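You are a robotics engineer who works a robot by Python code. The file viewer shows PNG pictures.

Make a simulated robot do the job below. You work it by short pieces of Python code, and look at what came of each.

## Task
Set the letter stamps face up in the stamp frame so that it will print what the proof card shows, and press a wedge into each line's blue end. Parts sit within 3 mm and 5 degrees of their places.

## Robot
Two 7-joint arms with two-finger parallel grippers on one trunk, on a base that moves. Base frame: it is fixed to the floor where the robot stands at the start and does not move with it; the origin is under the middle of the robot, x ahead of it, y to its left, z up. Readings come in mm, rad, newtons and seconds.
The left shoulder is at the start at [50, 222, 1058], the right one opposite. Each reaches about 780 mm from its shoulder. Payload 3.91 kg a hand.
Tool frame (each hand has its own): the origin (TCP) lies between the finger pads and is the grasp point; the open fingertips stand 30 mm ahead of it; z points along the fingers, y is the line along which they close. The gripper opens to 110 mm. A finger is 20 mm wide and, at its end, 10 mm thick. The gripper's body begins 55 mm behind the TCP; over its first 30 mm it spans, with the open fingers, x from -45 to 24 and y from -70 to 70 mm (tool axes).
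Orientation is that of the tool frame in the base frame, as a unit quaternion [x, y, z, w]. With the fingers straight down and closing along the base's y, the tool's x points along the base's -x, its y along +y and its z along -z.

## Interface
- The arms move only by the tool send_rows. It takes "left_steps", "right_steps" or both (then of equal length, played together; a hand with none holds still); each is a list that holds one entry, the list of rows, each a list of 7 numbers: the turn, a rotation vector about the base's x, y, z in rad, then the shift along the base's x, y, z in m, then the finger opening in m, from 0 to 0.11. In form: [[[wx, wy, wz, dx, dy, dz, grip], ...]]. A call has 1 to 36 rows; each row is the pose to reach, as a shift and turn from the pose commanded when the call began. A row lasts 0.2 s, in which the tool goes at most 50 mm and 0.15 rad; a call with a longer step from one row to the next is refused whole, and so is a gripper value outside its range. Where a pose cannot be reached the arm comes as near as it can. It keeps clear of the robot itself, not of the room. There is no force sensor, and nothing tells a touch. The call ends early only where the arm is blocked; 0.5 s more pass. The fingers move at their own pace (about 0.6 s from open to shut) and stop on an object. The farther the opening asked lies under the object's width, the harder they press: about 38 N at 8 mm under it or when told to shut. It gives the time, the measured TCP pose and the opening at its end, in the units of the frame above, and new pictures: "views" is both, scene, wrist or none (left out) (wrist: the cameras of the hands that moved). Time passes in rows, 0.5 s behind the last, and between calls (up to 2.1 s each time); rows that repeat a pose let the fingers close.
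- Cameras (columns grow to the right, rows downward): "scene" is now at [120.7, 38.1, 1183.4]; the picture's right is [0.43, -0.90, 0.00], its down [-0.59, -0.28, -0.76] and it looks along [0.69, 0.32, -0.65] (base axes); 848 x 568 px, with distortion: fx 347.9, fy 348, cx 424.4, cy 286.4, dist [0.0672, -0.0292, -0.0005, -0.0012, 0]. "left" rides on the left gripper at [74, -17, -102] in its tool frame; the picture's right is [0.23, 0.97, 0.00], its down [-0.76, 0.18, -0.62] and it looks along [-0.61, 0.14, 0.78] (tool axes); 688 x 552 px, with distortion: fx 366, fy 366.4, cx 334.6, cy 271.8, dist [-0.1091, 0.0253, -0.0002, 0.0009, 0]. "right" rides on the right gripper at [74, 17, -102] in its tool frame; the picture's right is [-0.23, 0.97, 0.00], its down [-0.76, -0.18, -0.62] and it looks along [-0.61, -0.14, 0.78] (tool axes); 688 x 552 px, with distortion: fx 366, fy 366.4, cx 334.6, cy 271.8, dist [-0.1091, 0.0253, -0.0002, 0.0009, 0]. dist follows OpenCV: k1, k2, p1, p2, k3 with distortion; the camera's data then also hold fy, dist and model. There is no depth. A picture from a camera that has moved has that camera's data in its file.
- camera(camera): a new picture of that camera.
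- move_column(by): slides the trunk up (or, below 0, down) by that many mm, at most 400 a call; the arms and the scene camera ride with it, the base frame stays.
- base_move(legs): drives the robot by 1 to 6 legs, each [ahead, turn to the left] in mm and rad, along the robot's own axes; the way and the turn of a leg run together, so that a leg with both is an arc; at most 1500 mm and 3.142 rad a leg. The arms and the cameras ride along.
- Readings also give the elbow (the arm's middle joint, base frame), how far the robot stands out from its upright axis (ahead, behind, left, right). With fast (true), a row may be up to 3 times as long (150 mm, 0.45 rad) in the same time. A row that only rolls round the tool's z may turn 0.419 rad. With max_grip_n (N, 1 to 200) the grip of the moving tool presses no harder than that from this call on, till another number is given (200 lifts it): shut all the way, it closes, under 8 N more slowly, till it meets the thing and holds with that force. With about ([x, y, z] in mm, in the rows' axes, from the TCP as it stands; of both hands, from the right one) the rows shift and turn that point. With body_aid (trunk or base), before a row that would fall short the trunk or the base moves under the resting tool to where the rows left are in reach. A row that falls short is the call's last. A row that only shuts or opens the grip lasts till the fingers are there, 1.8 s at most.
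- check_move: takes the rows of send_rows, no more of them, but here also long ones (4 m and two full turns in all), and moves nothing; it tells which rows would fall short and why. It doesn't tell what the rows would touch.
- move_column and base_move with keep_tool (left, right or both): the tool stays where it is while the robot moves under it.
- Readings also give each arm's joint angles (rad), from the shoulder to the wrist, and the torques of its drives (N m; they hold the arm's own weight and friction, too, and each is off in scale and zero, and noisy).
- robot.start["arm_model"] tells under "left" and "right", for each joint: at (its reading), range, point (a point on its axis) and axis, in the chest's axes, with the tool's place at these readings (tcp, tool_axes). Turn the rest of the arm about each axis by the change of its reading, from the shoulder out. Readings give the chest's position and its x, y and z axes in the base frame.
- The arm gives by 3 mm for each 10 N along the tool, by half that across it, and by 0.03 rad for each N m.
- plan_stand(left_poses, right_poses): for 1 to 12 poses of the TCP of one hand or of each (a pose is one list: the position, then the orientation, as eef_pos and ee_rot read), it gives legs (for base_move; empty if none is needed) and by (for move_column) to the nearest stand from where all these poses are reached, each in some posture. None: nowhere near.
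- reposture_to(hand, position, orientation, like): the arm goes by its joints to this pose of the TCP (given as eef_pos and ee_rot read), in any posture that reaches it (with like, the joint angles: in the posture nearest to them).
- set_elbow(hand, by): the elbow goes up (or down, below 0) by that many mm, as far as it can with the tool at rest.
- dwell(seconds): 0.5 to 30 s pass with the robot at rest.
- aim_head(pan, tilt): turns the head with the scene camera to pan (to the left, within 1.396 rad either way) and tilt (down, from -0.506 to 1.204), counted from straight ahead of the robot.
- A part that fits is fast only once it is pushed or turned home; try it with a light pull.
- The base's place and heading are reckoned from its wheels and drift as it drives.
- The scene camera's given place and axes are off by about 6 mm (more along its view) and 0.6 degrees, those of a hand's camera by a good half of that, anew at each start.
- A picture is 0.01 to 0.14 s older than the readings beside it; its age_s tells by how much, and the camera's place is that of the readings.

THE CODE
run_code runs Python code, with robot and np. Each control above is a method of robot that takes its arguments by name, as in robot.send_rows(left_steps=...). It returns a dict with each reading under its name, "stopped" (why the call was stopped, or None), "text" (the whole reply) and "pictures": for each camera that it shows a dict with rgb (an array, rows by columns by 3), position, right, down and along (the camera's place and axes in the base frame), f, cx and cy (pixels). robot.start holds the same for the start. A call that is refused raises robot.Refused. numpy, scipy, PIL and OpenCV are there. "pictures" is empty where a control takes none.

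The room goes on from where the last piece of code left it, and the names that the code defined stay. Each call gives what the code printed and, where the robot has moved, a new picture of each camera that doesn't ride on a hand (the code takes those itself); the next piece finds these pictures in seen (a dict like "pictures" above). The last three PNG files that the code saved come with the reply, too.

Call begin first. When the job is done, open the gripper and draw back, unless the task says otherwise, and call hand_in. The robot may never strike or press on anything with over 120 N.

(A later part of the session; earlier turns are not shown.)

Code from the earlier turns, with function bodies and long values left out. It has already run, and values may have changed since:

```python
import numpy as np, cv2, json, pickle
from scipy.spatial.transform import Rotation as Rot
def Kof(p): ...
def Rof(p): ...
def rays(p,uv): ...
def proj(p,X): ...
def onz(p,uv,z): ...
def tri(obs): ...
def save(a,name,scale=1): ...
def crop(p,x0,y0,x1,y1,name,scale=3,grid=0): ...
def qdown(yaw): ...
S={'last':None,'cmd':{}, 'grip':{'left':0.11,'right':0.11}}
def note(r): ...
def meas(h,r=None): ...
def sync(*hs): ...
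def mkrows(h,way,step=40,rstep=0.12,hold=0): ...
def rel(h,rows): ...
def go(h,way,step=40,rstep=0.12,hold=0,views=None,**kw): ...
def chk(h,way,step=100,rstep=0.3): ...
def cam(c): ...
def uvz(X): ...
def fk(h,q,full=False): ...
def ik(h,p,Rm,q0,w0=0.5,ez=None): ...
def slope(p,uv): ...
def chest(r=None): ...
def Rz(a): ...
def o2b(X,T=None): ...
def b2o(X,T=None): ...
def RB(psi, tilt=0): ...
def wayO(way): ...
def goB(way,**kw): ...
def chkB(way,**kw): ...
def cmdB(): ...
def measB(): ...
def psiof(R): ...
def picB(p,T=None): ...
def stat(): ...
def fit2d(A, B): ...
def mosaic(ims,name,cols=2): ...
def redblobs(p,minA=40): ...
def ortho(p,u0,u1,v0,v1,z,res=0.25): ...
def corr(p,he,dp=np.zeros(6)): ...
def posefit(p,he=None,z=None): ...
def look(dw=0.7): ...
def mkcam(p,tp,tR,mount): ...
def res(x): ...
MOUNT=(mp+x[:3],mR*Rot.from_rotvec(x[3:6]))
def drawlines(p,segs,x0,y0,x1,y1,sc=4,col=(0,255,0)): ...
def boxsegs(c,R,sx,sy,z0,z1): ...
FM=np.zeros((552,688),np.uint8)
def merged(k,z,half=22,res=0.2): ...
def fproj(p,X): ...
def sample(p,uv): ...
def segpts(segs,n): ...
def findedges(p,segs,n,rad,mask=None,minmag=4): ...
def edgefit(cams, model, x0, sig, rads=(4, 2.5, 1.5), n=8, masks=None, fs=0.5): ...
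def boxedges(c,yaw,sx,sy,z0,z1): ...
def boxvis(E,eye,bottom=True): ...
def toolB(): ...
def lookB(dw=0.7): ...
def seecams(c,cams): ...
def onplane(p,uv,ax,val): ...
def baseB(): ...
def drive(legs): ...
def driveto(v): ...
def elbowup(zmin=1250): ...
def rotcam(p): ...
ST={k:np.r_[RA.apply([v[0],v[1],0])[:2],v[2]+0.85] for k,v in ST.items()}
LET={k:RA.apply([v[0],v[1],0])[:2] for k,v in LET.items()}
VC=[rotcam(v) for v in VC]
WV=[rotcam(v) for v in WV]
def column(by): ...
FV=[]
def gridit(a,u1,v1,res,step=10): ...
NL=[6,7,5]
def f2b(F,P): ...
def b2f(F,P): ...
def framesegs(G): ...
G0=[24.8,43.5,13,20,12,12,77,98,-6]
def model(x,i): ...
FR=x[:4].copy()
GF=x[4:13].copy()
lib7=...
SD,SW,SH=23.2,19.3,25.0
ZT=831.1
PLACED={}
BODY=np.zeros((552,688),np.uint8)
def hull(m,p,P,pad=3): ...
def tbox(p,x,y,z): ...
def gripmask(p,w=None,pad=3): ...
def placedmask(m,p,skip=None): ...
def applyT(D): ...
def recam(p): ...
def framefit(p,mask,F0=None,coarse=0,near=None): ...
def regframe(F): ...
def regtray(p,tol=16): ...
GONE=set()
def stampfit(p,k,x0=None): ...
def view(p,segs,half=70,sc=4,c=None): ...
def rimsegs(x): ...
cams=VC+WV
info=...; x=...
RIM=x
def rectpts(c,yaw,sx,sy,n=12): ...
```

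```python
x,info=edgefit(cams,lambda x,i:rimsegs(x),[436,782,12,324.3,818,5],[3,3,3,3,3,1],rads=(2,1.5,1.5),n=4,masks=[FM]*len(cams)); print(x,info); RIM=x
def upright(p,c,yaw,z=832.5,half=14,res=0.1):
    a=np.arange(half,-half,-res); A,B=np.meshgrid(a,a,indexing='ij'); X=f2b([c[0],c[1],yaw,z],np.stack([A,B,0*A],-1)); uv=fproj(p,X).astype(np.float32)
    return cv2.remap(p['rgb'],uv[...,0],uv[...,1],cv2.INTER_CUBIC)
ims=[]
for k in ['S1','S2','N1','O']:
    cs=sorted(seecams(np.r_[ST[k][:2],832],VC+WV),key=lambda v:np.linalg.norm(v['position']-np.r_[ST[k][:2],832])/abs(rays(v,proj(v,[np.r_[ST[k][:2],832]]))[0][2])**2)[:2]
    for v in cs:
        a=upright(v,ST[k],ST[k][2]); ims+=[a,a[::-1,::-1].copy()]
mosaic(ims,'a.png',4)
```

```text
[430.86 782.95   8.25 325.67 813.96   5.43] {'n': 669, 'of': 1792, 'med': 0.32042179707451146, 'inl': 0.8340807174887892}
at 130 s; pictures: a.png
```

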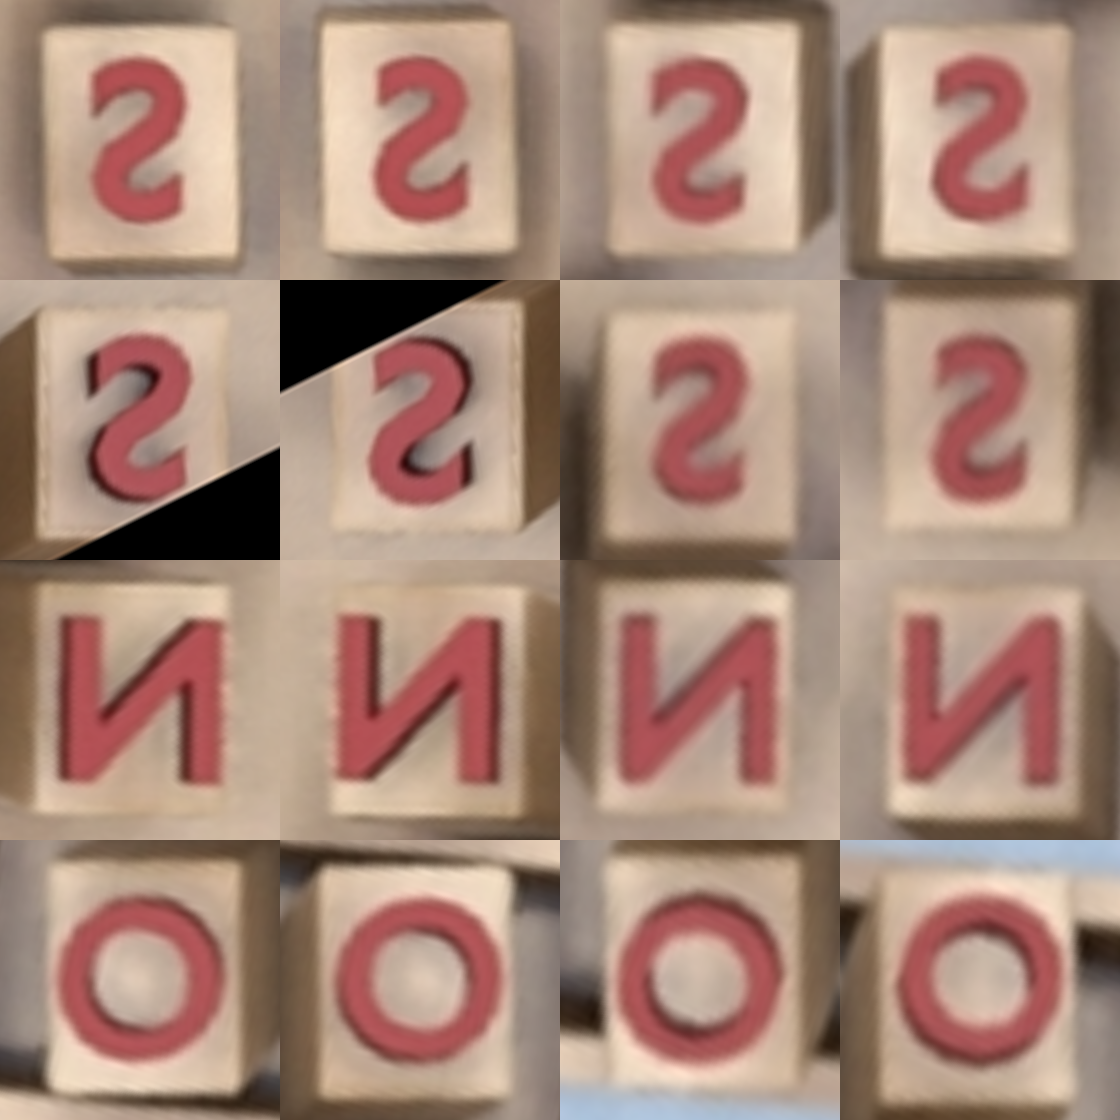

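```python
ST['S1'][2]+=180; ST['S2'][2]+=180
lib8=r'''
ZG=851.6
S['psi']=0.
def mv(way,**kw):
    # way: (pos, psi[, grip[, step]]) in the bench frame; psi is counted on without wrapping; corrects for the known offsets
    return go('right',mvway(way,True),**kw)
def mvway(way,commit=False):
    out=[]; psi=S['psi']; p=toolB()[0]
    for w in way:
        w=list(w)+[None]*(4-len(w)); q=p if w[0] is None else np.array(w[0],float); ps=psi if w[1] is None else w[1]
        n=int(abs(ps-psi)//120)+1
        for i in range(1,n+1):
            e=[b2o(p+(q-p)*i/n)-S['DP'],Rz(S['T'][0])*RB(psi+(ps-psi)*i/n)*S['DR'].inv(),w[2]]
            if w[3]: e.append(w[3])
            out.append(e)
        p,psi=q,ps
    if commit: S['psi']=psi
    return out
def mchk(way): return chk('right',mvway(way),step=60,rstep=0.2)
def smv(way,**kw):
    t=mchk(way)
    if not t.startswith('every'): raise RuntimeError(t)
    return mv(way,**kw)
def shoulder():
    b=baseB(); return np.array([b[0]+50*np.cos(b[2])+222*np.sin(b[2]),b[1]+50*np.sin(b[2])-222*np.cos(b[2])])
def rectpts(c,yaw,sx,sy,n=12):
    E=boxedges(c,yaw,sx,sy,0,0)[:4]; return np.concatenate([np.linspace(a,b,n) for a,b in E])[:,:2]
def sdist(P,w,sx,sy):
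    q=np.abs(b2f([w[0],w[1],w[2],0],np.c_[P,0*P[:,0]])[:,:2])-[sx/2,sy/2]
    return (np.linalg.norm(np.maximum(q,0),axis=1)+np.minimum(q.max(1),0)).min()
def gripplan(k,v=None):
    v=ST[k] if v is None else v
    up=np.array([np.cos(np.radians(v[2])),np.sin(np.radians(v[2]))]); xd=np.array([-up[1],up[0]]); best=None
    for w in (34,32,30,29):
        for s_ in np.arange(-2,2.1,0.5):
            for off in ([5.] if k[0]=='W' else [2.,3.,4.,1.]):
                c=v[:2]+xd*off+up*s_; F=np.vstack([rectpts(c+sg*up*(w/2+5),v[2],10,20) for sg in (1,-1)])
                cl=min([sdist(F,u,24,12 if j[0]=='W' else 20) for j,u in ST.items() if j!=k and j not in GONE]+[w/2-12-abs(s_)])
                sc=min(cl,3.5)-0.2*abs(s_)-0.15*abs(off-2)+0.01*w
                if best is None or sc>best[0]: best=(sc,c,w,s_,off,cl)
    return best[1:]
def carry(z=950):
    sh=shoulder(); return [740,sh[1]+100,z]
def pickstand(k):
    du=ST[k][0]-290; dv=np.clip(np.sqrt(max(400**2-du**2,0)),110,300)
    return max(ST[k][1]-dv,-150)-50
def hover(k,psi=None,v0=None):
    driveto(pickstand(k) if v0 is None else v0)
    x=ST[k]; ps=x[2]-90; ps=(ps+290)%360-290 if psi is None else psi
    c,w,s_,off,cl=gripplan(k); p0=toolB()[0]
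    way=[([700,70,950],None,0.07)] if p0[1]<60 and x[0]<690 else []
    smv(way+[([c[0],c[1],945],ps,0.07)],rstep=0.14); elbowup(1200)
    p=lookB(); r=regtray(p); print('reg',r)
    if r is None or r[1]<2: raise RuntimeError('no registration')
    applyT(r[0]); smv([([c[0],c[1],893],ps,w/1000)])
    p=lookB(); y,info,sg=stampfit(p,k); print(k,'seen off by',y-x,info)
    if np.linalg.norm((y-x)[:2])>3 or abs(y[2]-x[2])>4 or info['inl']<0.6: save(view(p,sg),'a.png'); raise RuntimeError('doubtful fit')
    applyT(np.r_[0,(x-y)[:2]]); S['pick']=(k,c,ps+(y[2]-x[2])*0.5,w); print('plan',c,w,s_,off,round(cl,1)); stat()
    return view(p,sg)
'''
open('lib8.py','w').write(lib8); exec(lib8)
S['psi']=0.
smv([(carry(),-90)]); stat()
im=hover('A2'); save(im,'a.png'); save(cam('right')['rgb'],'b.png')
```

```text
tcp [ 739.67 -238.48  949.9 ] psi -90.7 w 110.0 q [ 0.68  2.14 -1.31  1.46 -1.02  1.13 -0.73] elbow [ 546.82 -426.01 1254.1 ] base [  66.1  -388.67] hd 90.1 chest z 1138.6
large err (array([-0.99, -5.56,  0.12]), array([ 0.  , -0.  , -0.01]))
reg (array([0.02, 1.39, 2.74]), 10, array([ 4.14, -9.52]), 0.36757945907522593)
large err (array([ 0.47, -5.69,  0.82]), array([ 0.  ,  0.  , -0.01]))
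A2 seen off by [-0.37  1.16 -0.02] {'n': 59, 'of': 60, 'med': 0.32147080819899554, 'inl': 0.711864406779661}
plan [713.26 179.66] 34 0.0 2.0 5.0
tcp [711.43 172.82 893.2 ] psi -68.8 w 33.9 q [ 0.69  2.07 -1.39  1.61 -1.13  0.98 -0.96] elbow [ 563.33  -18.12 1237.5 ] base [68.87 16.88] hd 88.2 chest z 1138.4
at 140 s; pictures: scene, a.png, b.png
```

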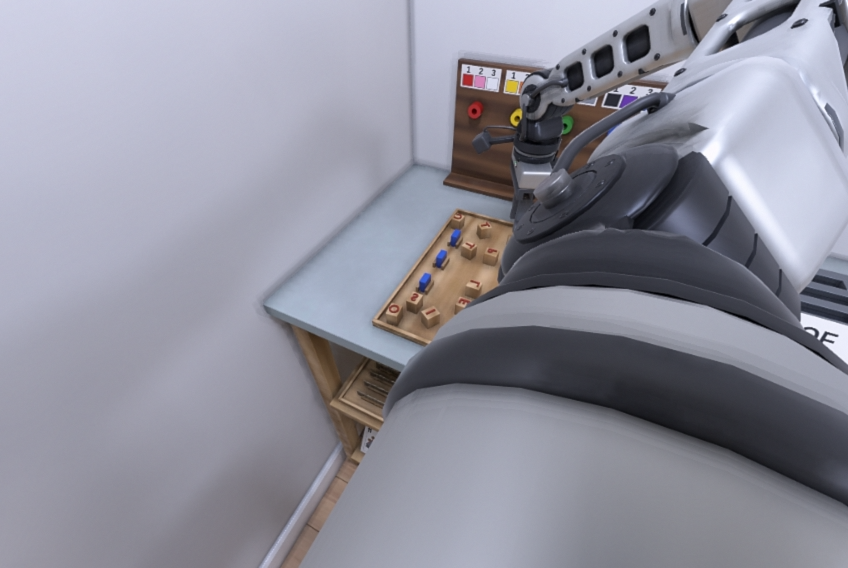

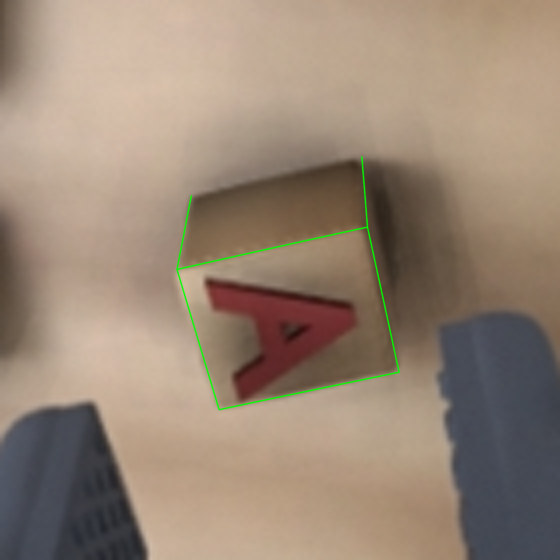

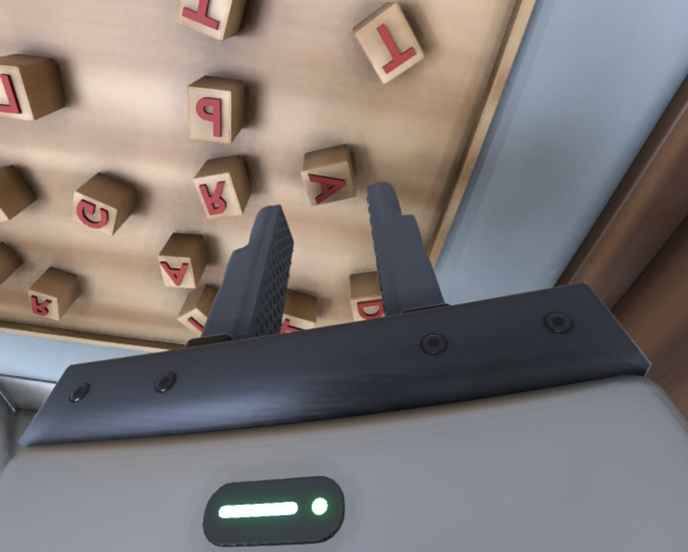

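```python
lib9=r'''
ACC=[]
def refbase(): S['b0']=np.array(S['last']['robot x, y, heading'])
def follow():
    b0=S['b0']; b1=np.array(S['last']['robot x, y, heading']); D=Rz(b1[2]-b0[2])
    for h in ('left','right'):
        p,R=S['cmd'][h]; S['cmd'][h]=(D.apply(p-[b0[0],b0[1],0])+[b1[0],b1[1],0],D*R)
    S['DP']=D.apply(S['DP']); refbase()
def drive(legs):
    refbase()
    r=note(robot.base_move(legs=[[float(a),float(b)] for a,b in legs])); st=r.get('stopped')
    note(robot.dwell(seconds=1.5)); follow(); ACC.clear()
    if st: print(r['text']); raise RuntimeError('base stopped')
    return r
def offs():
    p,R=meas('right'); c,C=S['cmd']['right']
    return np.r_[p-c-S['DP'],np.degrees((R*(C*S['DR']).inv()).as_rotvec())]
def lookB(dw=0.7):
    if dw: note(robot.dwell(seconds=dw))
    ACC.append(offs())
    return mkcam(cam('right'),*toolB(),MOUNT)
def absorb(d):
    # take a known offset of the true pose into the tracked one, and keep the bench registration of the tool as it is
    p0,R0=toolB(); c,C=S['cmd']['right']
    S['cmd']['right']=(c+d[:3],Rot.from_rotvec(np.radians(d[3:]))*C); p1,R1=toolB()
    a=np.radians(d[5]); t=p0[:2]-Rz(-a).apply(p1)[:2]; applyT(np.r_[a,t]); ACC.clear()
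'''
open('lib9.py','w').write(lib9); exec(lib9)
k,c,ps,w=S['pick']
for dz in (900,895,898,893):
    mv([([c[0],c[1],dz],ps)]); lookB()
print(np.array(ACC)); d=np.mean(ACC,0); print(d); absorb(d)
p=lookB(); print(regtray(p)); print(stampfit(p,k)[0]-ST[k]); stat()
```

```text
large err (array([-0.33, -5.59,  0.72]), array([ 0.  ,  0.  , -0.01]))
large err (array([-0.23, -6.19, -0.38]), array([ 0.  ,  0.  , -0.01]))
large err (array([ 0.67, -5.79,  0.92]), array([ 0.  ,  0.  , -0.01]))
[[-0.71 -6.07 -0.1  -0.01  0.26 -0.67]
 [-1.01 -6.57 -1.2  -0.01  0.26 -0.67]
 [-0.31 -4.97 -0.7  -0.01  0.26 -0.67]
 [-0.31 -5.67  0.3  -0.01  0.26 -0.67]]
[-0.58 -5.82 -0.42 -0.01  0.26 -0.67]
(array([-0.  ,  0.76, -1.63]), 7, array([0.21, 0.63]), 0.3541555146117178)
[ 0.2  -0.48  0.17]
tcp [713.57 179.72 893.3 ] psi -68.3 w 33.9 q [ 0.69  2.07 -1.38  1.61 -1.13  0.98 -0.95] elbow [ 569.37  -16.77 1235.9 ] base [73.04 14.8 ] hd 88.9 chest z 1138.4
at 146 s; pictures: scene
```

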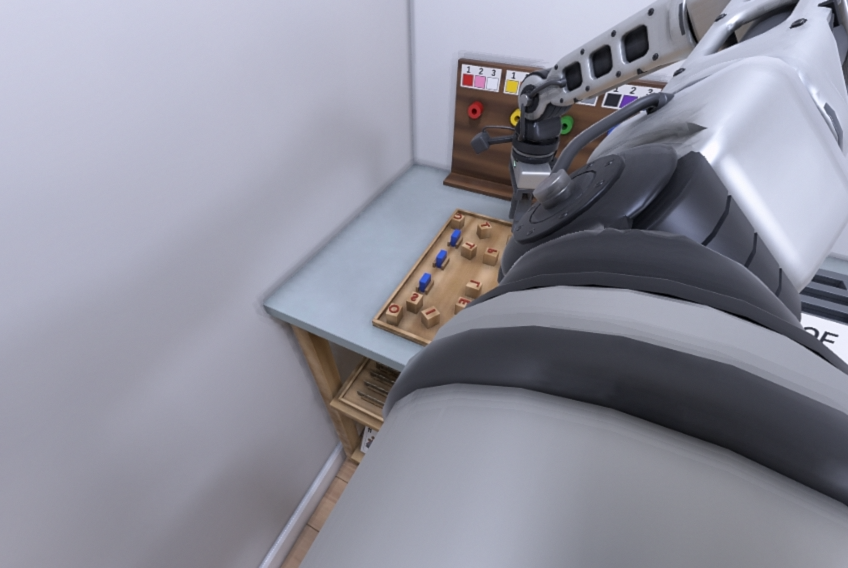

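```python
for dps,dz in ((20,930),(-20,940),(15,925),(-25,935),(25,920),(-10,930),(10,940),(-15,915)):
    mv([([c[0],c[1],dz],ps+dps)]); p=lookB(); 
    r=regtray(p); print(ACC[-1],r[1:])
d=np.mean(ACC,0); print(d,np.std(ACC,0)); absorb(d)
```

```text
[0.78 0.45 0.1  0.14 0.08 0.22] (8, array([0.02, 0.3 ]), 0.19931827790150122)
[ 0.08 -0.55  0.6   0.07  0.09  0.35] (11, array([-0.6 ,  0.62]), 0.21548108895120324)
[-1.02  0.95 -0.4   0.29 -0.22  0.18] (7, array([-0.03,  1.46]), 0.2267195749307366)
[-0.52 -1.05 -0.7  -0.05 -0.25  0.19] (10, array([0.6 , 0.39]), 0.9015314658386441)
[ 0.58  0.25  1.9   0.17 -0.28 -0.17] (7, array([0.87, 1.06]), 0.20271962075689354)
[ 0.58  0.35  0.4  -0.08 -0.35  0.36] (8, array([ 0.59, -0.  ]), 0.42912034120095155)
[-0.52 -0.15 -0.9   0.24 -0.34  0.32] (8, array([0.63, 0.75]), 0.35898787987161923)
[-0.92  1.05 -0.6  -0.16 -0.03 -0.04] (9, array([-0.19,  0.76]), 0.2545382761462845)
[-0.08  0.16  0.13  0.07 -0.14  0.16] [0.64 0.63 0.84 0.14 0.17 0.18]
at 163 s; pictures: scene
```

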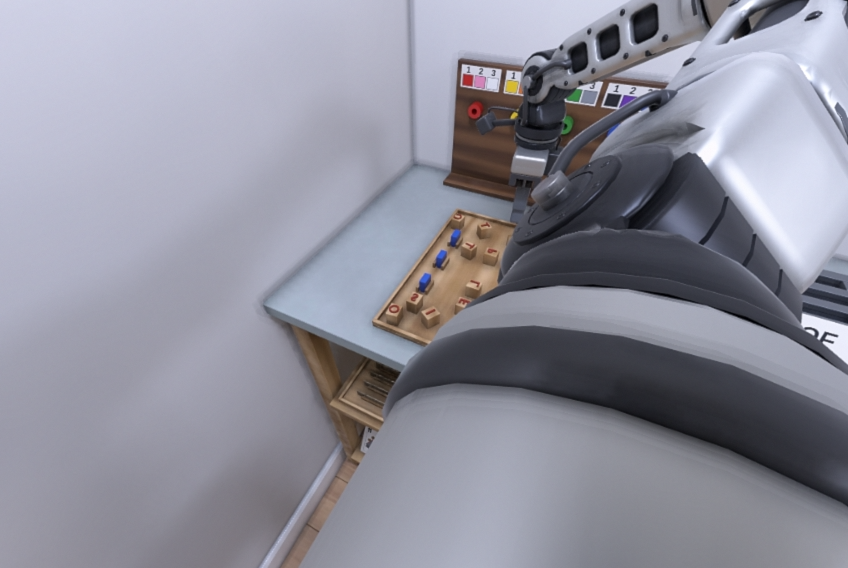

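```python
def grab(force=15):
    k,c,ps,w=S['pick']
    smv([([c[0],c[1],870],ps,w/1000,15),([c[0],c[1],ZG],ps,None,8)],hold=1)
    p=lookB(0.5); e=offs()
    if e[2]>3: save(p['rgb'],'a.png'); raise RuntimeError('held up %s'%e)
    S['pre']=p
    mv([(None,None,0.0)],hold=2,max_grip_n=force); wd=S['last']['right_width']
    S['shut']=lookB(0.5)
    mv([([c[0],c[1],875],ps,None,8),([c[0],c[1],920],ps,None,25)])
    p=lookB(); print('width',wd,S['last']['right_width'])
    if not 19<S['last']['right_width']<26: save(p['rgb'],'a.png'); raise RuntimeError('bad grip')
    GONE.add(k); S['held']=k
    return p
im=hover('A2',v0=baseB()[1]); p=grab()
mosaic([view(q,np.zeros((0,2,3)),70,4,c=(330,215)) for q in (S['pre'],S['shut'],p)]+[im],'a.png')
```

```text
reg (array([-0.  , -0.48,  0.52]), 9, array([-0.53,  0.72]), 0.2550959599461219)
A2 seen off by [-0.19 -0.15  0.55] {'n': 58, 'of': 60, 'med': 0.28454613148301144, 'inl': 0.7931034482758621}
plan [713.26 179.66] 34 0.0 2.0 5.0
tcp [714.56 178.89 892.3 ] psi -68.5 w 34.1 q [ 0.69  2.07 -1.39  1.61 -1.14  0.97 -0.95] elbow [ 568.38  -13.98 1238.7 ] base [72.32 17.06] hd 88.7 chest z 1138.7
width 23.3 23.3
at 171 s; pictures: scene, a.png
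```

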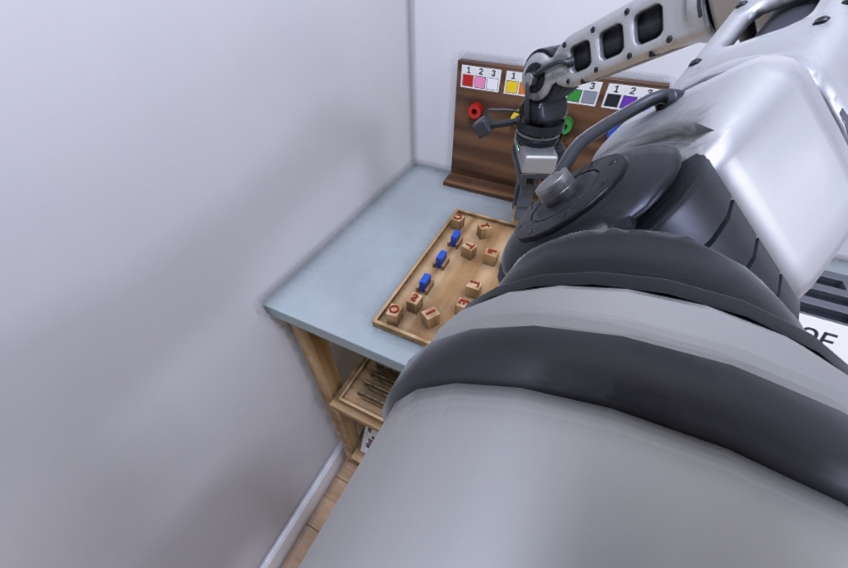

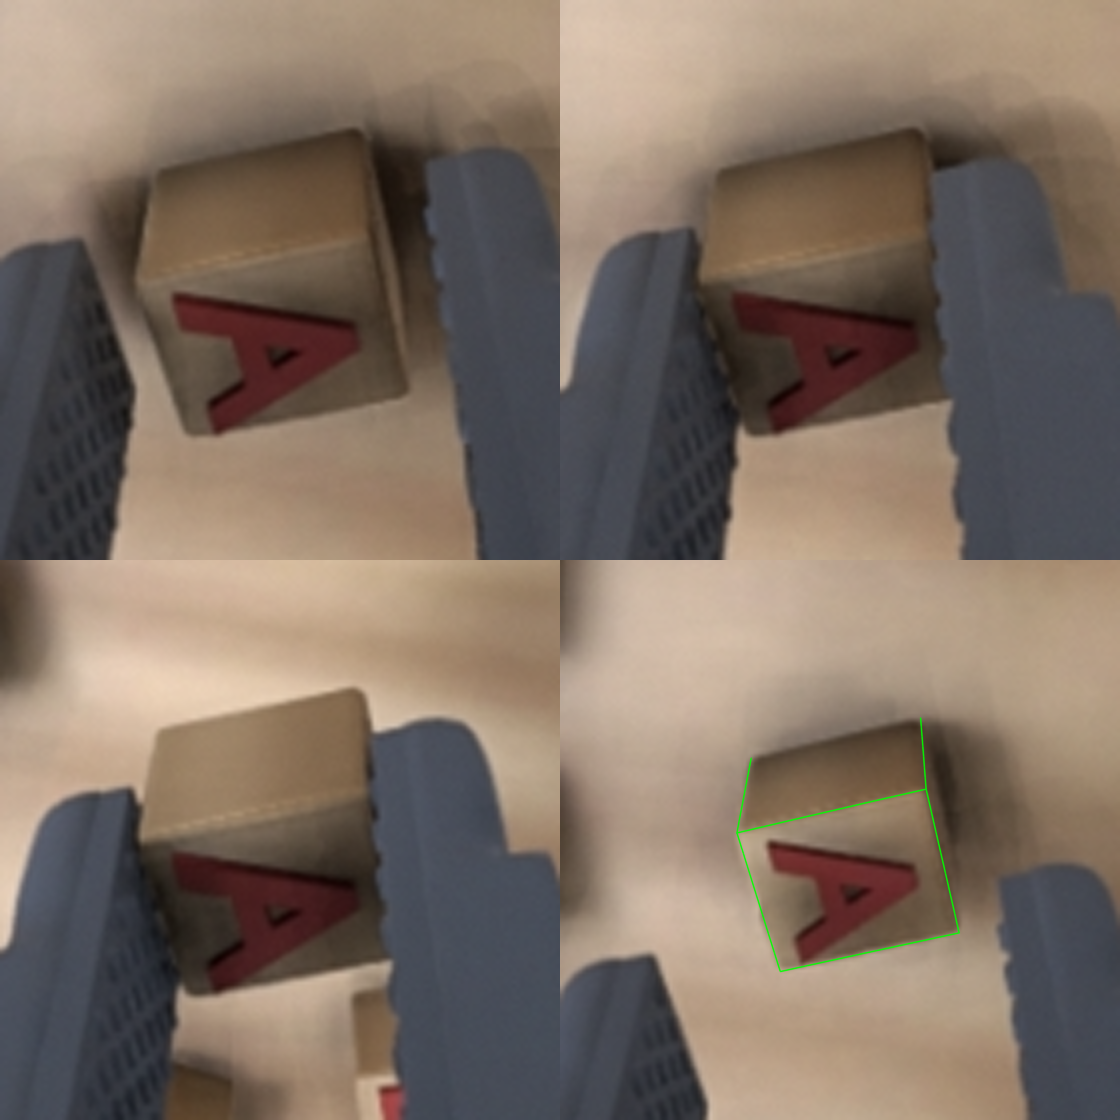

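```python
lib10=r'''
def toolcam(p): return mkcam(p,np.zeros(3),Rot.identity(),MOUNT)
def heldpts(x,P,wd=False):
    # x: centre x, y, top z (tool), pitch in degrees; P relative to the middle of the top face, tool axes
    P=np.asarray(P,float); a=np.radians(x[3]); c,s_=np.cos(a),np.sin(a)
    return np.stack([x[0]+c*P[...,0]+s_*P[...,2],x[1]+P[...,1],x[2]-s_*P[...,0]+c*P[...,2]],-1)
def heldsegs(x,wd=False):
    if wd:
        a,b=5.9,11.85; P=[[(a,-b,0),(a,b*.8,0)],[(-a,-b,0),(-a,b*.6,0)],[(a,-b,0),(a,-b,16)],[(a,b,10),(a,b,16)]]
    else:
        a,b,h=9.7,11.7,24.8; P=[[(a,-b,h),(a,b,h)],[(a,-b,0),(a,b*.8,0)],[(-a,-b,0),(-a,b*.6,0)],[(a,-b,13),(a,-b,h)],[(a,b,13),(a,b,h)]]
    return heldpts(x,P)
def heldfit(p,x0=None):
    wd=S['held'][0]=='W'; t=toolcam(p)
    if x0 is None: x0=[-5 if wd else -2,0,20 if wd else 20.5,0]
    return edgefit([t],lambda x,i:heldsegs(x,wd),x0,[1.5,.3,.15,.5],rads=(4,2.5,1.5),n=10)
def placemask(p,held=True):
    m=placedmask(gripmask(p),p)
    if held: hull(m,p,tbox(p,(-15,11),(-12,12),(18,47)),3)
    return m
def slotpos(line,idx,pitch=20.15):
    h=(NL[line]*GF[3]+GF[2])/2
    return np.array([(1-line)*GF[1],-h+0.3+pitch*(idx+0.5)])
def toolfor(a,b,z):
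    # TCP place that puts the held part's middle over frame point (a,b)
    hx=S['hx']; P=f2b(FR,[a-hx[1],b-hx[0],0]); return np.array([P[0],P[1],z])
def heldinframe(p,F,hx,dz=25):
    return b2f(F,p['tp']+p['tR'].apply(heldpts(hx,[0,0,dz])))
def toframe(v0):
    p0=toolB()[0]; cz=carry()
    way=[([p0[0],p0[1],950],None)]
    if p0[0]<690 and cz[1]<60: way.append(([700,70,950],(S['psi']-90)/2))
    smv(way+[(cz,-90)],rstep=0.14); elbowup(1200); driveto(v0)
def above(a,b,gap=2.5):
    ps=-90+FR[2]; S.setdefault('hx',[-2,0,20.5,0])
    P=f2b(FR,[a*0.6,np.clip(b,-10,30),0]); smv([([P[0],P[1],935],ps)])
    p=lookB(); F,info=framefit(p,placemask(p),coarse=15); print('frame',F-FR,info)
    if info['inl']<0.75 or info['n']<50: save(drawlines(p,f2b(F,framesegs(GF)),100,0,600,350,2),'a.png'); raise RuntimeError('frame fit')
    regframe(F); hx,info=heldfit(p); S['hx']=hx; print('held',hx,info)
    smv([(toolfor(a,b+gap,890),ps)]); ims=[]
    for it in range(5):
        z=867.5 if it else 884
        mv([(toolfor(a,b+gap,z),ps,None,10)])
        p=lookB(); F,info=framefit(p,placemask(p)); hx,i2=heldfit(p,S['hx'])
        e=heldinframe(p,F,hx)-[a,b+gap,0]; print(' z',z,'F',F-FR,'n',info['n'],'inl %.2f'%info['inl'],'held',hx,'err',e)
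        if info['inl']<0.7 or np.linalg.norm(e[:2])>4: save(both(p,F,hx),'a.png'); raise RuntimeError('frame fit near')
        S['hx']=hx; S['e']=e
        if it and abs(e[0])<0.15 and abs(e[1])<0.5 and abs(F[2]-FR[2])<0.4: break
        regframe(F)
    S['F']=F; return both(p,F,hx)
def both(p,F,hx=None,half=110,sc=3):
    sg=f2b(F,framesegs(GF))
    if hx is not None:
        h=heldsegs(hx,S['held'][0]=='W'); sg=np.concatenate([sg,(p['tp']+p['tR'].apply(h.reshape(-1,3))).reshape(h.shape)])
    return view(p,sg,half,sc,c=(330,190))
'''
open('lib10.py','w').write(lib10); exec(lib10)
print(heldfit(p))
toframe(-400); stat(); print(offs())
a,b=slotpos(0,0); im=above(a,b); stat(); print(np.array(ACC)); save(im,'a.png'); crop(cam('right'),250,110,410,290,'b.png',6)
```

```text
(array([-2.67,  0.21, 22.09,  1.7 ]), {'n': 50, 'of': 50, 'med': 0.2757505246882558, 'inl': 0.9})
tcp [ 738.95 -241.92  948.9 ] psi -88.5 w 23.3 q [ 0.66  2.15 -1.3   1.51 -1.04  1.12 -0.72] elbow [ 557.87 -432.35 1256.2 ] base [  76.34 -393.07] hd 90.3 chest z 1138.3
[  2.58 -11.6   -1.1   -0.48  -0.08  -0.03]
large err (array([  2.35, -11.07,   0.62]), array([-0.01, -0.01,  0.  ]))
frame [ 3.52 10.56 -0.74 -0.02] {'n': 150, 'of': 250, 'med': 0.25056000828637925, 'inl': 0.94}
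held [-1.97  0.21 20.58  1.75] {'n': 50, 'of': 50, 'med': 0.251811622829605, 'inl': 0.6}
large err (array([ -0.59, -10.2 ,  -0.98]), array([-0.01, -0.  , -0.  ]))
large err (array([  0.41, -11.1 ,   0.62]), array([-0.01, -0.01, -0.  ]))
 z 884 F [ 0.19 -0.39  0.63  0.53] n 123 inl 0.76 held [-2.75  0.35 22.11  2.2 ] err [-0.65  0.09 18.  ]
large err (array([  2.78, -13.02,   0.42]), array([-0.  ,  0.  , -0.01]))
 z 867.5 F [-0.77 -0.5  -0.04  0.13] n 116 inl 0.78 held [-1.49  0.37 20.71  0.31] err [0.84 1.91 3.29]
large err (array([  1.23, -11.17,   0.12]), array([-0., -0., -0.]))
 z 867.5 F [ 0.57  0.15 -0.    0.22] n 116 inl 0.75 held [-1.42  0.45 20.62  0.24] err [-0.49  0.04  3.29]
large err (array([  1.89, -11.28,   0.32]), array([-0.,  0., -0.]))
 z 867.5 F [-0.47 -0.52 -0.04  0.14] n 114 inl 0.77 held [-1.41  0.86 20.58  0.17] err [0.93 0.62 3.41]
large err (array([  2.1 , -10.17,  -0.28]), array([-0., -0., -0.]))
 z 867.5 F [0.07 0.03 0.   0.28] n 118 inl 0.79 held [-1.37  0.36 20.53  0.2 ] err [-0.57  0.1   3.32]
tcp [ 841.   -352.32  866.5 ] psi -88.9 w 23.3 q [ 0.93  1.87 -1.87  0.82 -0.74  1.1  -1.3 ] elbow [ 582.99 -415.19 1177.  ] base [  73.62 -404.8 ] hd 90.5 chest z 1138.3
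[[  0.99 -11.77  -0.5   -0.48  -0.08   0.19]
 [ -0.16 -11.5    0.    -0.71  -0.19  -0.14]
 [  2.11 -13.21  -0.5   -0.28   0.2   -0.27]
 [  0.57 -11.47  -0.7   -0.28   0.2   -0.23]
 [  1.32 -11.58  -0.5   -0.28   0.2   -0.23]
 [  1.54 -10.67  -1.    -0.28   0.2   -0.19]]
at 187 s; pictures: scene, a.png, b.png
```

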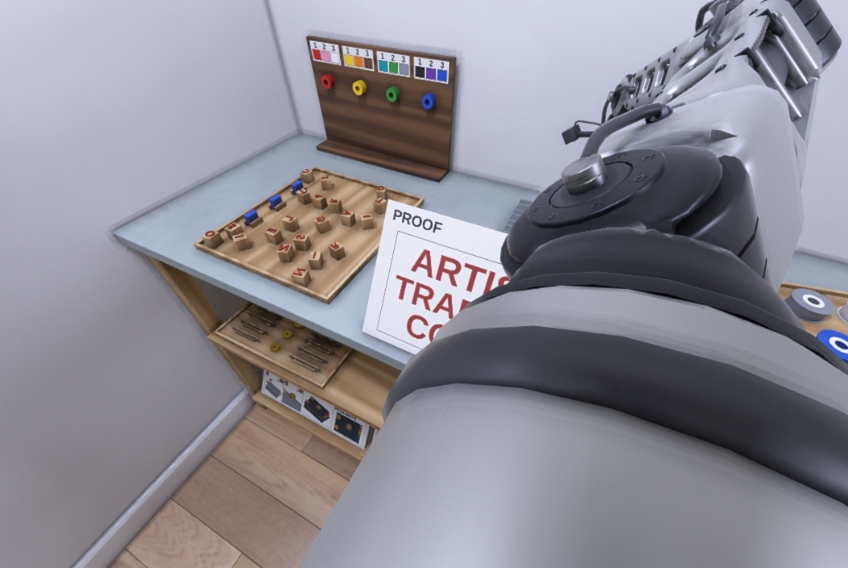

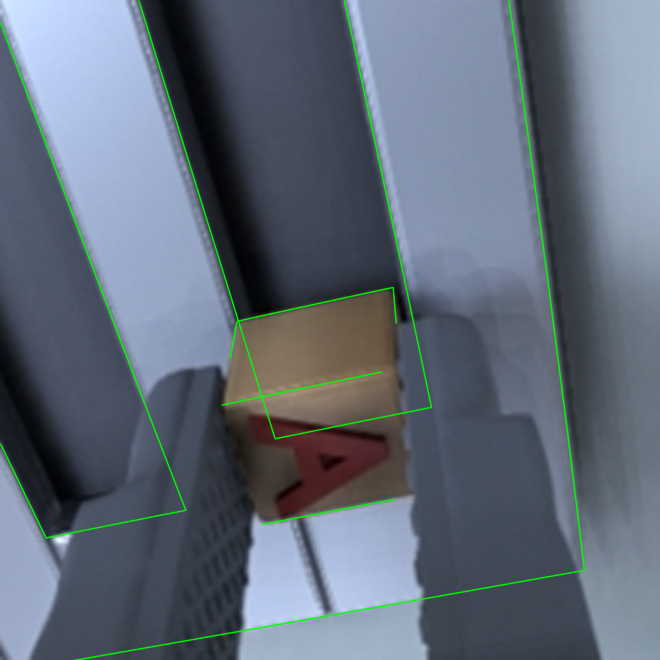

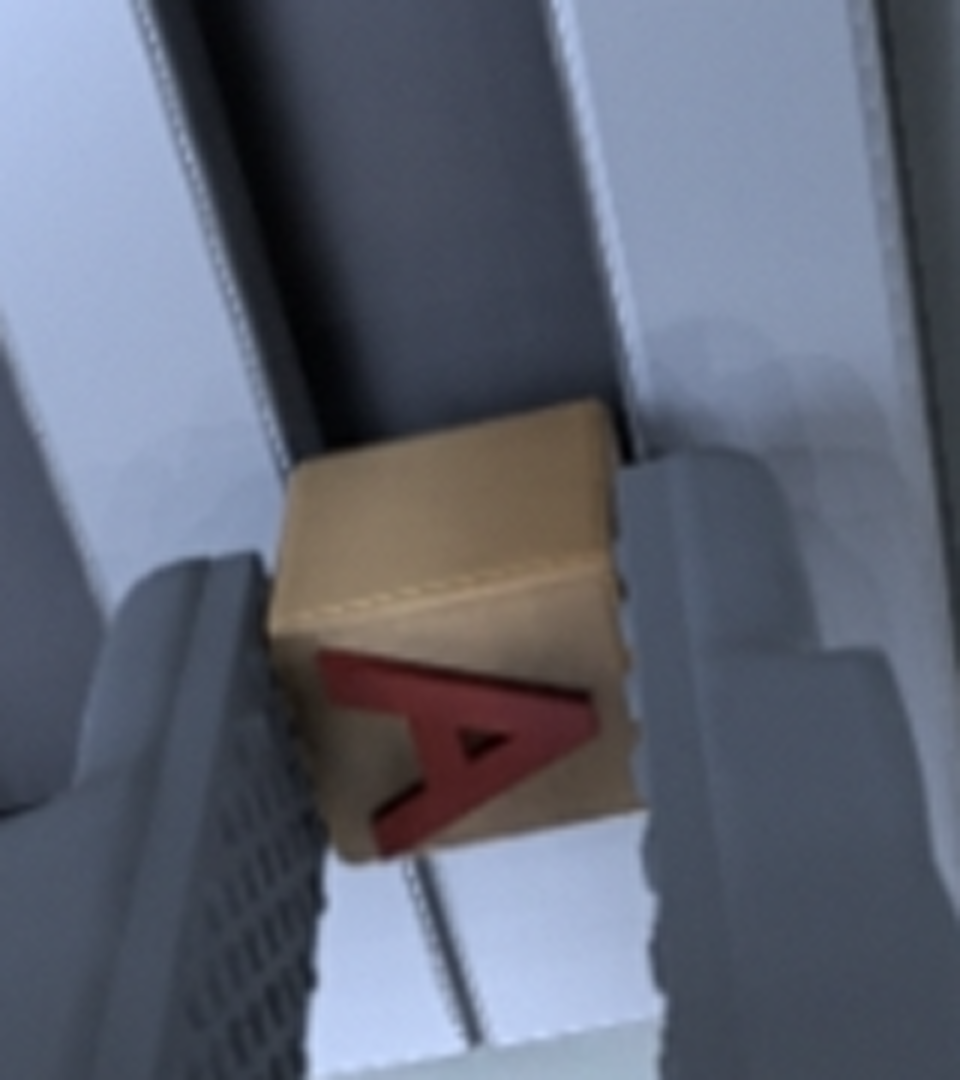

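```python
print(S['last']['text'])
def framefit6(p,mask,F0=None):
    F0=np.array(FR if F0 is None else F0,float); sg=framesegs(GF); o=p['tp']+p['tR'].apply([0,0,45])
    def f(x,i):
        P=f2b(x[:4],sg); return Rot.from_rotvec(np.radians([x[4],x[5],0])).apply((P-o).reshape(-1,3)).reshape(P.shape)+o
    return edgefit([p],f,np.r_[F0,0,0],[3,3,1,2,.3,.3],rads=(3,2,1.5),n=16,masks=[mask])
p0=toolB()[0]; TEST=[]
for du in (0,0.4,0.8,1.2,0.8,0.4,0,-0.4,-0.8,-0.4,0):
    mv([(p0+[du,0,0],None)]); p=lookB(); TEST.append(p); m=placemask(p)
    F,info=framefit(p,m); F6,i6=framefit6(p,m)
    print(du,heldinframe(p,F,[-1.4,.3,20.5,0])-[a,b+2.5,0],'%.2f'%(F[2]-FR[2]),heldinframe(p,F6,[-1.4,.3,20.5,0])-[a,b+2.5,0],F6[2]-FR[2],F6[4:],i6['inl'],i6['med'])
```

```text
time_s: 186.9
left_eef_pos: [-256.5, -319.0, 497.4]
left_ee_rot: [0.745, -0.649, -0.111, 0.11]
left_width: 109.9
left_joint angles: [-0.447, 0.356, -0.007, 1.297, 0.009, -0.805, 0.003]
left_joint torques: [0.15, 4.34, 1.68, 3.19, -0.25, 0.04, -0.03]
left_elbow: [-108.5, -502.6, 879.0]
right_eef_pos: [909.8, -84.0, 866.5]
right_ee_rot: [0.589, 0.808, -0.003, 0.0]
right_width: 23.3
right_joint angles: [0.93, 1.866, -1.868, 0.824, -0.74, 1.103, -1.3]
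right_joint torques: [-1.12, 10.27, 2.19, -3.28, 0.02, -0.04, 0.05]
right_elbow: [680.7, -218.3, 1177.0]
trunk travel left (down, up): [-381.0, 102.0]
robot x, y, heading: [189.8, -354.6, 1.87]
stands out: [293.0, 293.0, 486.0, 825.0]
chest position: [189.4, -358.0, 1138.3]
chest axes: [[-0.2903, 0.9569, 0.0], [-0.9569, -0.2903, 0.0], [0.0, 0.0, 1.0]]
head pan, tilt: [-1.098, 0.801]
large err (array([  2.1 , -10.27,  -0.18]), array([-0.,  0., -0.]))
0 [-0.64  0.05  3.32] -0.01 [-0.51  0.74  3.81] -0.3580810733552774 [0.36 0.22] 0.7419354838709677 0.3618623310118275
large err (array([  1.72, -10.29,  -0.18]), array([-0.,  0., -0.]))
0.4 [-0.62  0.04  3.35] -0.01 [-0.58 -0.02  3.47] 0.01094386316075302 [-0.07  0.06] 0.7717391304347826 0.33966075506251214
large err (array([  1.34, -10.4 ,  -0.18]), array([-0.,  0., -0.]))
0.8 [-0.62  0.04  3.35] -0.01 [-0.57 -0.04  3.48] 0.018423727274429202 [-0.08  0.07] 0.7608695652173914 0.3311299698232312
large err (array([  1.75, -11.52,   0.42]), array([-0.,  0., -0.]))
1.2 [ 0.78 -0.3   3.37] -0.05 [ 0.79 -0.33  3.56] -0.03164654904435005 [-0.03  0.1 ] 0.7747252747252747 0.30782789679869477
large err (array([  2.14, -11.3 ,   0.42]), array([-0.,  0., -0.]))
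0.8 [ 0.83 -0.31  3.44] -0.06 [0.86 0.4  3.88] -0.3996187458541951 [0.37 0.24] 0.7419354838709677 0.34240980233099166
large err (array([  1.52, -11.29,   0.42]), array([-0., -0., -0.]))
0.4 [-0.14 -0.83  3.32] -0.02 [-0.15 -0.97  3.41] 0.0386771681847502 [-0.09  0.05] 0.7513513513513513 0.31343585295856385
large err (array([  0.9 , -10.77,   0.42]), array([-0.,  0., -0.]))
0 [-0.54 -0.01  3.35] -0.01 [-0.57 -0.1   3.39] 0.027169019976452713 [-0.07  0.05] 0.7783783783783784 0.32505720007391153
large err (array([  1.49, -10.96,   0.52]), array([-0.,  0., -0.]))
-0.4 [-0.54  0.05  3.34] -0.02 [-0.51  0.04  3.48] -0.027268052208267335 [-0.03  0.08] 0.7717391304347826 0.3101056683465977
large err (array([  1.97, -12.24,   0.62]), array([-0.,  0., -0.]))
-0.8 [-1.48 -0.44  3.28] -0.00 [-1.28  0.39  3.99] -0.42428621606292516 [0.43 0.3 ] 0.7258064516129032 0.3667892034726168
large err (array([  1.69, -12.56,   0.82]), array([-0.,  0., -0.]))
-0.4 [-1.52 -0.36  3.21] -0.01 [-1.37 -0.23  3.59] -0.08222998395968628 [0.05 0.12] 0.7554347826086957 0.3420861940031966
large err (array([  1.4 , -10.87,   0.92]), array([-0.,  0., -0.]))
0 [-0.9  -0.21  3.32] -0.06 [-0.64  0.66  4.1 ] -0.48450602633063977 [0.48 0.28] 0.7340425531914894 0.3216991470528455
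at 199 s; pictures: scene
```

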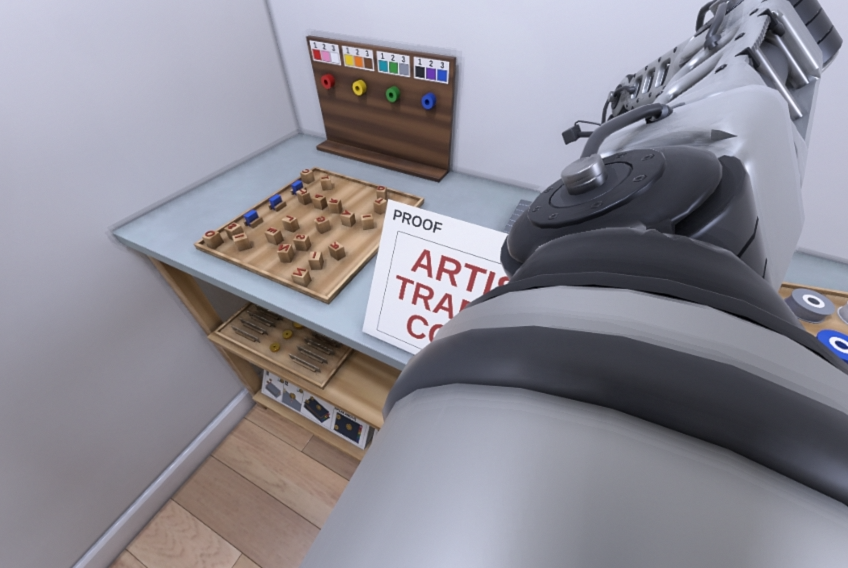

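```python
ACC.clear(); P=toolfor(a*0.7,-20,0)
for dps,z in ((0,900),(10,935),(-10,925),(5,940),(0,930)):
    mv([([P[0],P[1],z],-90+FR[2]+dps)]); p=lookB(); F6,i6=framefit6(p,placemask(p)); print(ACC[-1],F6[:4]-FR,F6[4:],i6['inl'])
d=np.mean(ACC,0); print(d); d[2]=0; absorb(d)
mv([([P[0],P[1],937],-90+FR[2])]); p=lookB(); F,info=framefit(p,placemask(p)); F6,i6=framefit6(p,placemask(p)); print(F-FR,info,F6[4:]); regframe(F)
S['hx']=np.array([-1.4,.3,20.5,0])
for rep in range(2):
  for z in (892,886,880,876,872,868):
    mv([(toolfor(a,b+2.5,z),None,None,10)]); p=lookB(); F,info=framefit(p,placemask(p))
    print(z,heldinframe(p,F,S['hx'])-[a,b+2.5,z-45.5-FR[3]],'%.2f'%(F[2]-FR[2]),'%.2f'%info['inl'])
stat()
```

```text
large err (array([  1.89, -11.94,  -0.48]), array([-0.,  0., -0.]))
[  1.22 -12.24  -1.3   -0.35   0.11  -0.03] [ 0.38  0.28 -0.35  1.21] [ 0.47 -0.31] 0.8571428571428571
large err (array([  2.19, -11.54,   0.22]), array([-0., -0., -0.]))
[  1.52 -12.04  -0.4   -0.22  -0.14  -0.27] [ 0.34 -0.51 -0.18  0.94] [0.44 0.02] 0.9148936170212766
large err (array([  1.29, -11.04,   0.02]), array([-0.01, -0.  ,  0.  ]))
[  0.62 -11.34  -0.8   -0.32  -0.02   0.18] [ 0.48  0.5  -0.49  0.34] [0.15 0.02] 0.8841698841698842
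large err (array([  1.09, -11.44,   1.22]), array([-0., -0., -0.]))
[  0.82 -11.94   0.3   -0.22  -0.13  -0.32] [-1.06 -0.11 -0.15  1.2 ] [ 0.32 -0.99] 0.9659574468085106
large err (array([  2.09, -10.94,   0.42]), array([-0., -0., -0.]))
[  0.32 -11.64   0.2   -0.29  -0.21  -0.03] [-0.02 -0.13 -0.39  0.45] [ 0.55 -0.24] 0.902834008097166
[  0.9  -11.84  -0.4   -0.28  -0.08  -0.09]
[ 0.09  0.39 -0.26 -0.49] {'n': 153, 'of': 250, 'med': 0.2688766864003587, 'inl': 0.9281045751633987} [ 0.37 -0.96]
892 [-0.09 -0.06  0.17] -0.08 0.78
886 [-0.08 -0.05  0.23] -0.09 0.77
880 [ 0.   -0.05 -0.38] -0.03 0.76
876 [-0.09 -0.12 -0.18] -0.00 0.77
872 [-0.12 -0.08 -0.21] 0.01 0.77
868 [-0.14 -0.13 -0.22] 0.03 0.79
892 [ 0.2  -0.46  0.33] -0.08 0.76
886 [ 0.01 -0.16 -0.13] -0.07 0.76
880 [-0.08 -0.32  0.09] -0.07 0.74
876 [-0.16 -0.42  0.03] -0.00 0.76
872 [-0.19 -0.4  -0.02] -0.02 0.77
868 [-0.02 -0.24 -0.32] 0.01 0.77
tcp [ 843.14 -341.13  867.  ] psi -88.4 w 23.3 q [ 0.93  1.87 -1.86  0.83 -0.75  1.1  -1.3 ] elbow [ 587.75 -406.86 1173.4 ] base [  76.69 -398.09] hd 90.8 chest z 1138.1
at 224 s; pictures: scene
```

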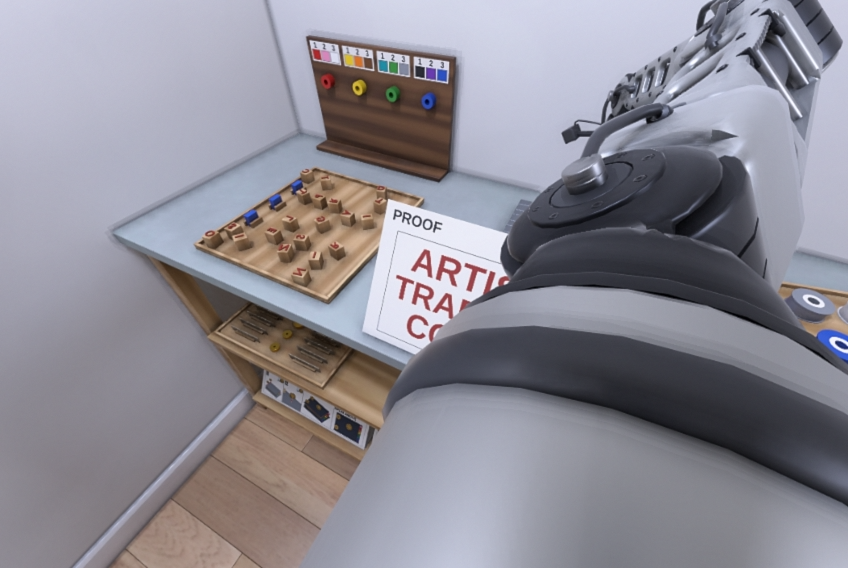

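```python
def probe(a_,b_,z,step=5,tag=''):
    mv([(toolfor(a_,b_,z),None,None,step)]); p=lookB(); F,info=framefit(p,placemask(p))
    e=heldinframe(p,F,S['hx'])-[a_,b_,z-S['hx'][2]-25-FR[3]]
    print(tag,'cmd z',z,'err',e,'yaw %.2f inl %.2f'%(F[2]-FR[2],info['inl']),'held',heldfit(p,S['hx'])[0],'w',S['last']['right_width']); return p,F,e
p,F,e=probe(a,b+2.5,861)
assert e[2]<1
p,F,e=probe(a,b+2.5,854); im1=both(p,F,S['hx'])
assert e[2]<1
for da in (1.8,0,-1.8,0):
    p,F,e=probe(a+da,b+2.5,854,tag='da %.1f'%da)
mosaic([im1,both(p,F,S['hx'])],'a.png')
```

```text
cmd z 861 err [ 0.08 -0.13 -0.48] yaw -0.02 inl 0.75 held [-1.42  1.44 20.62  0.01] w 23.3
 cmd z 854 err [-0.18 -0.14 -0.14] yaw -0.01 inl 0.71 held [-1.7   1.59 21.09  0.25] w 23.3
da 1.8 cmd z 854 err [-0.99 -0.21  0.76] yaw 0.00 inl 0.78 held [-1.35  0.62 20.5   0.34] w 23.3
da 0.0 cmd z 854 err [ 0.54 -0.18  0.11] yaw -0.00 inl 0.70 held [-1.35  0.72 20.5   0.3 ] w 23.3
da -1.8 cmd z 854 err [ 1.59  0.94 -0.23] yaw -0.51 inl 0.63 held [-2.17  1.74 21.9  -0.07] w 23.3
da 0.0 cmd z 854 err [-0.25 -0.08 -0.01] yaw 0.02 inl 0.73 held [-2.22  1.65 21.99 -0.14] w 23.3
at 232 s; pictures: scene, a.png
```

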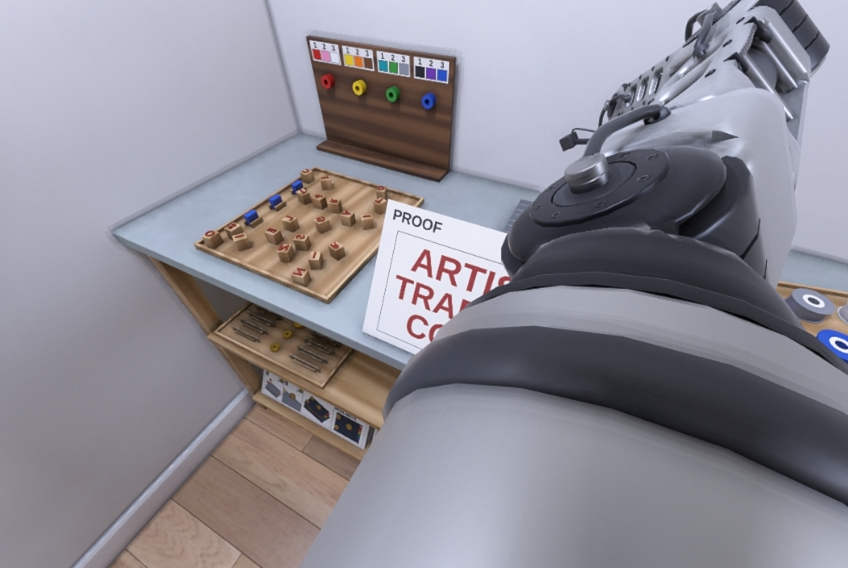

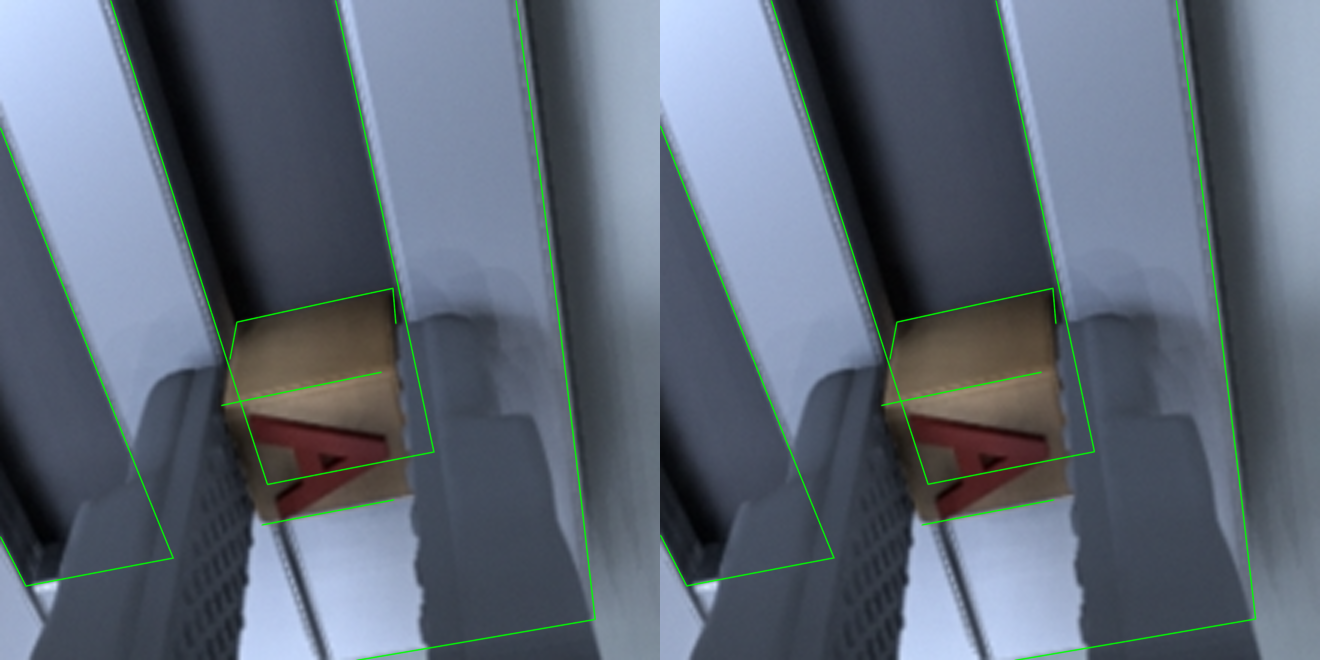

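```python
S['hx']=np.array([-1.4,.1,20.5,0])
for db in (1,0,-1,-2,-0.5):
    p,F,e=probe(a,b+db,853.6,tag='db %.1f'%db)
for z in (852.5,851.5,850.5):
    p,F,e=probe(a,b-0.5,z)
```

```text
db 1.0 cmd z 853.6 err [ 0.18  0.04 -0.18] yaw -0.03 inl 0.71 held [-1.35  1.   20.49  0.49] w 23.3
db 0.0 cmd z 853.6 err [ 0.4   0.07 -0.03] yaw -0.02 inl 0.71 held [-1.35  0.75 20.49  0.48] w 23.3
db -1.0 cmd z 853.6 err [ 0.12  1.85 -0.3 ] yaw -0.51 inl 0.66 held [-1.34  1.05 20.48  0.44] w 23.3
db -2.0 cmd z 853.6 err [ 0.01 -1.05 -0.46] yaw -0.48 inl 0.66 held [-1.33  1.05 20.48  0.43] w 23.3
db -0.5 cmd z 853.6 err [ 0.23  1.46 -0.18] yaw -0.50 inl 0.68 held [-1.33  0.97 20.47  0.5 ] w 23.3
 cmd z 852.5 err [0.29 1.36 0.31] yaw -0.46 inl 0.67 held [-1.34  0.8  20.49  0.52] w 23.3
 cmd z 851.5 err [0.29 1.37 1.27] yaw -0.43 inl 0.67 held [-1.33  0.77 20.47  0.59] w 23.3
 cmd z 850.5 err [0.15 1.43 1.96] yaw -0.41 inl 0.68 held [-1.34  0.91 20.49  0.51] w 23.3
at 241 s; pictures: scene
```

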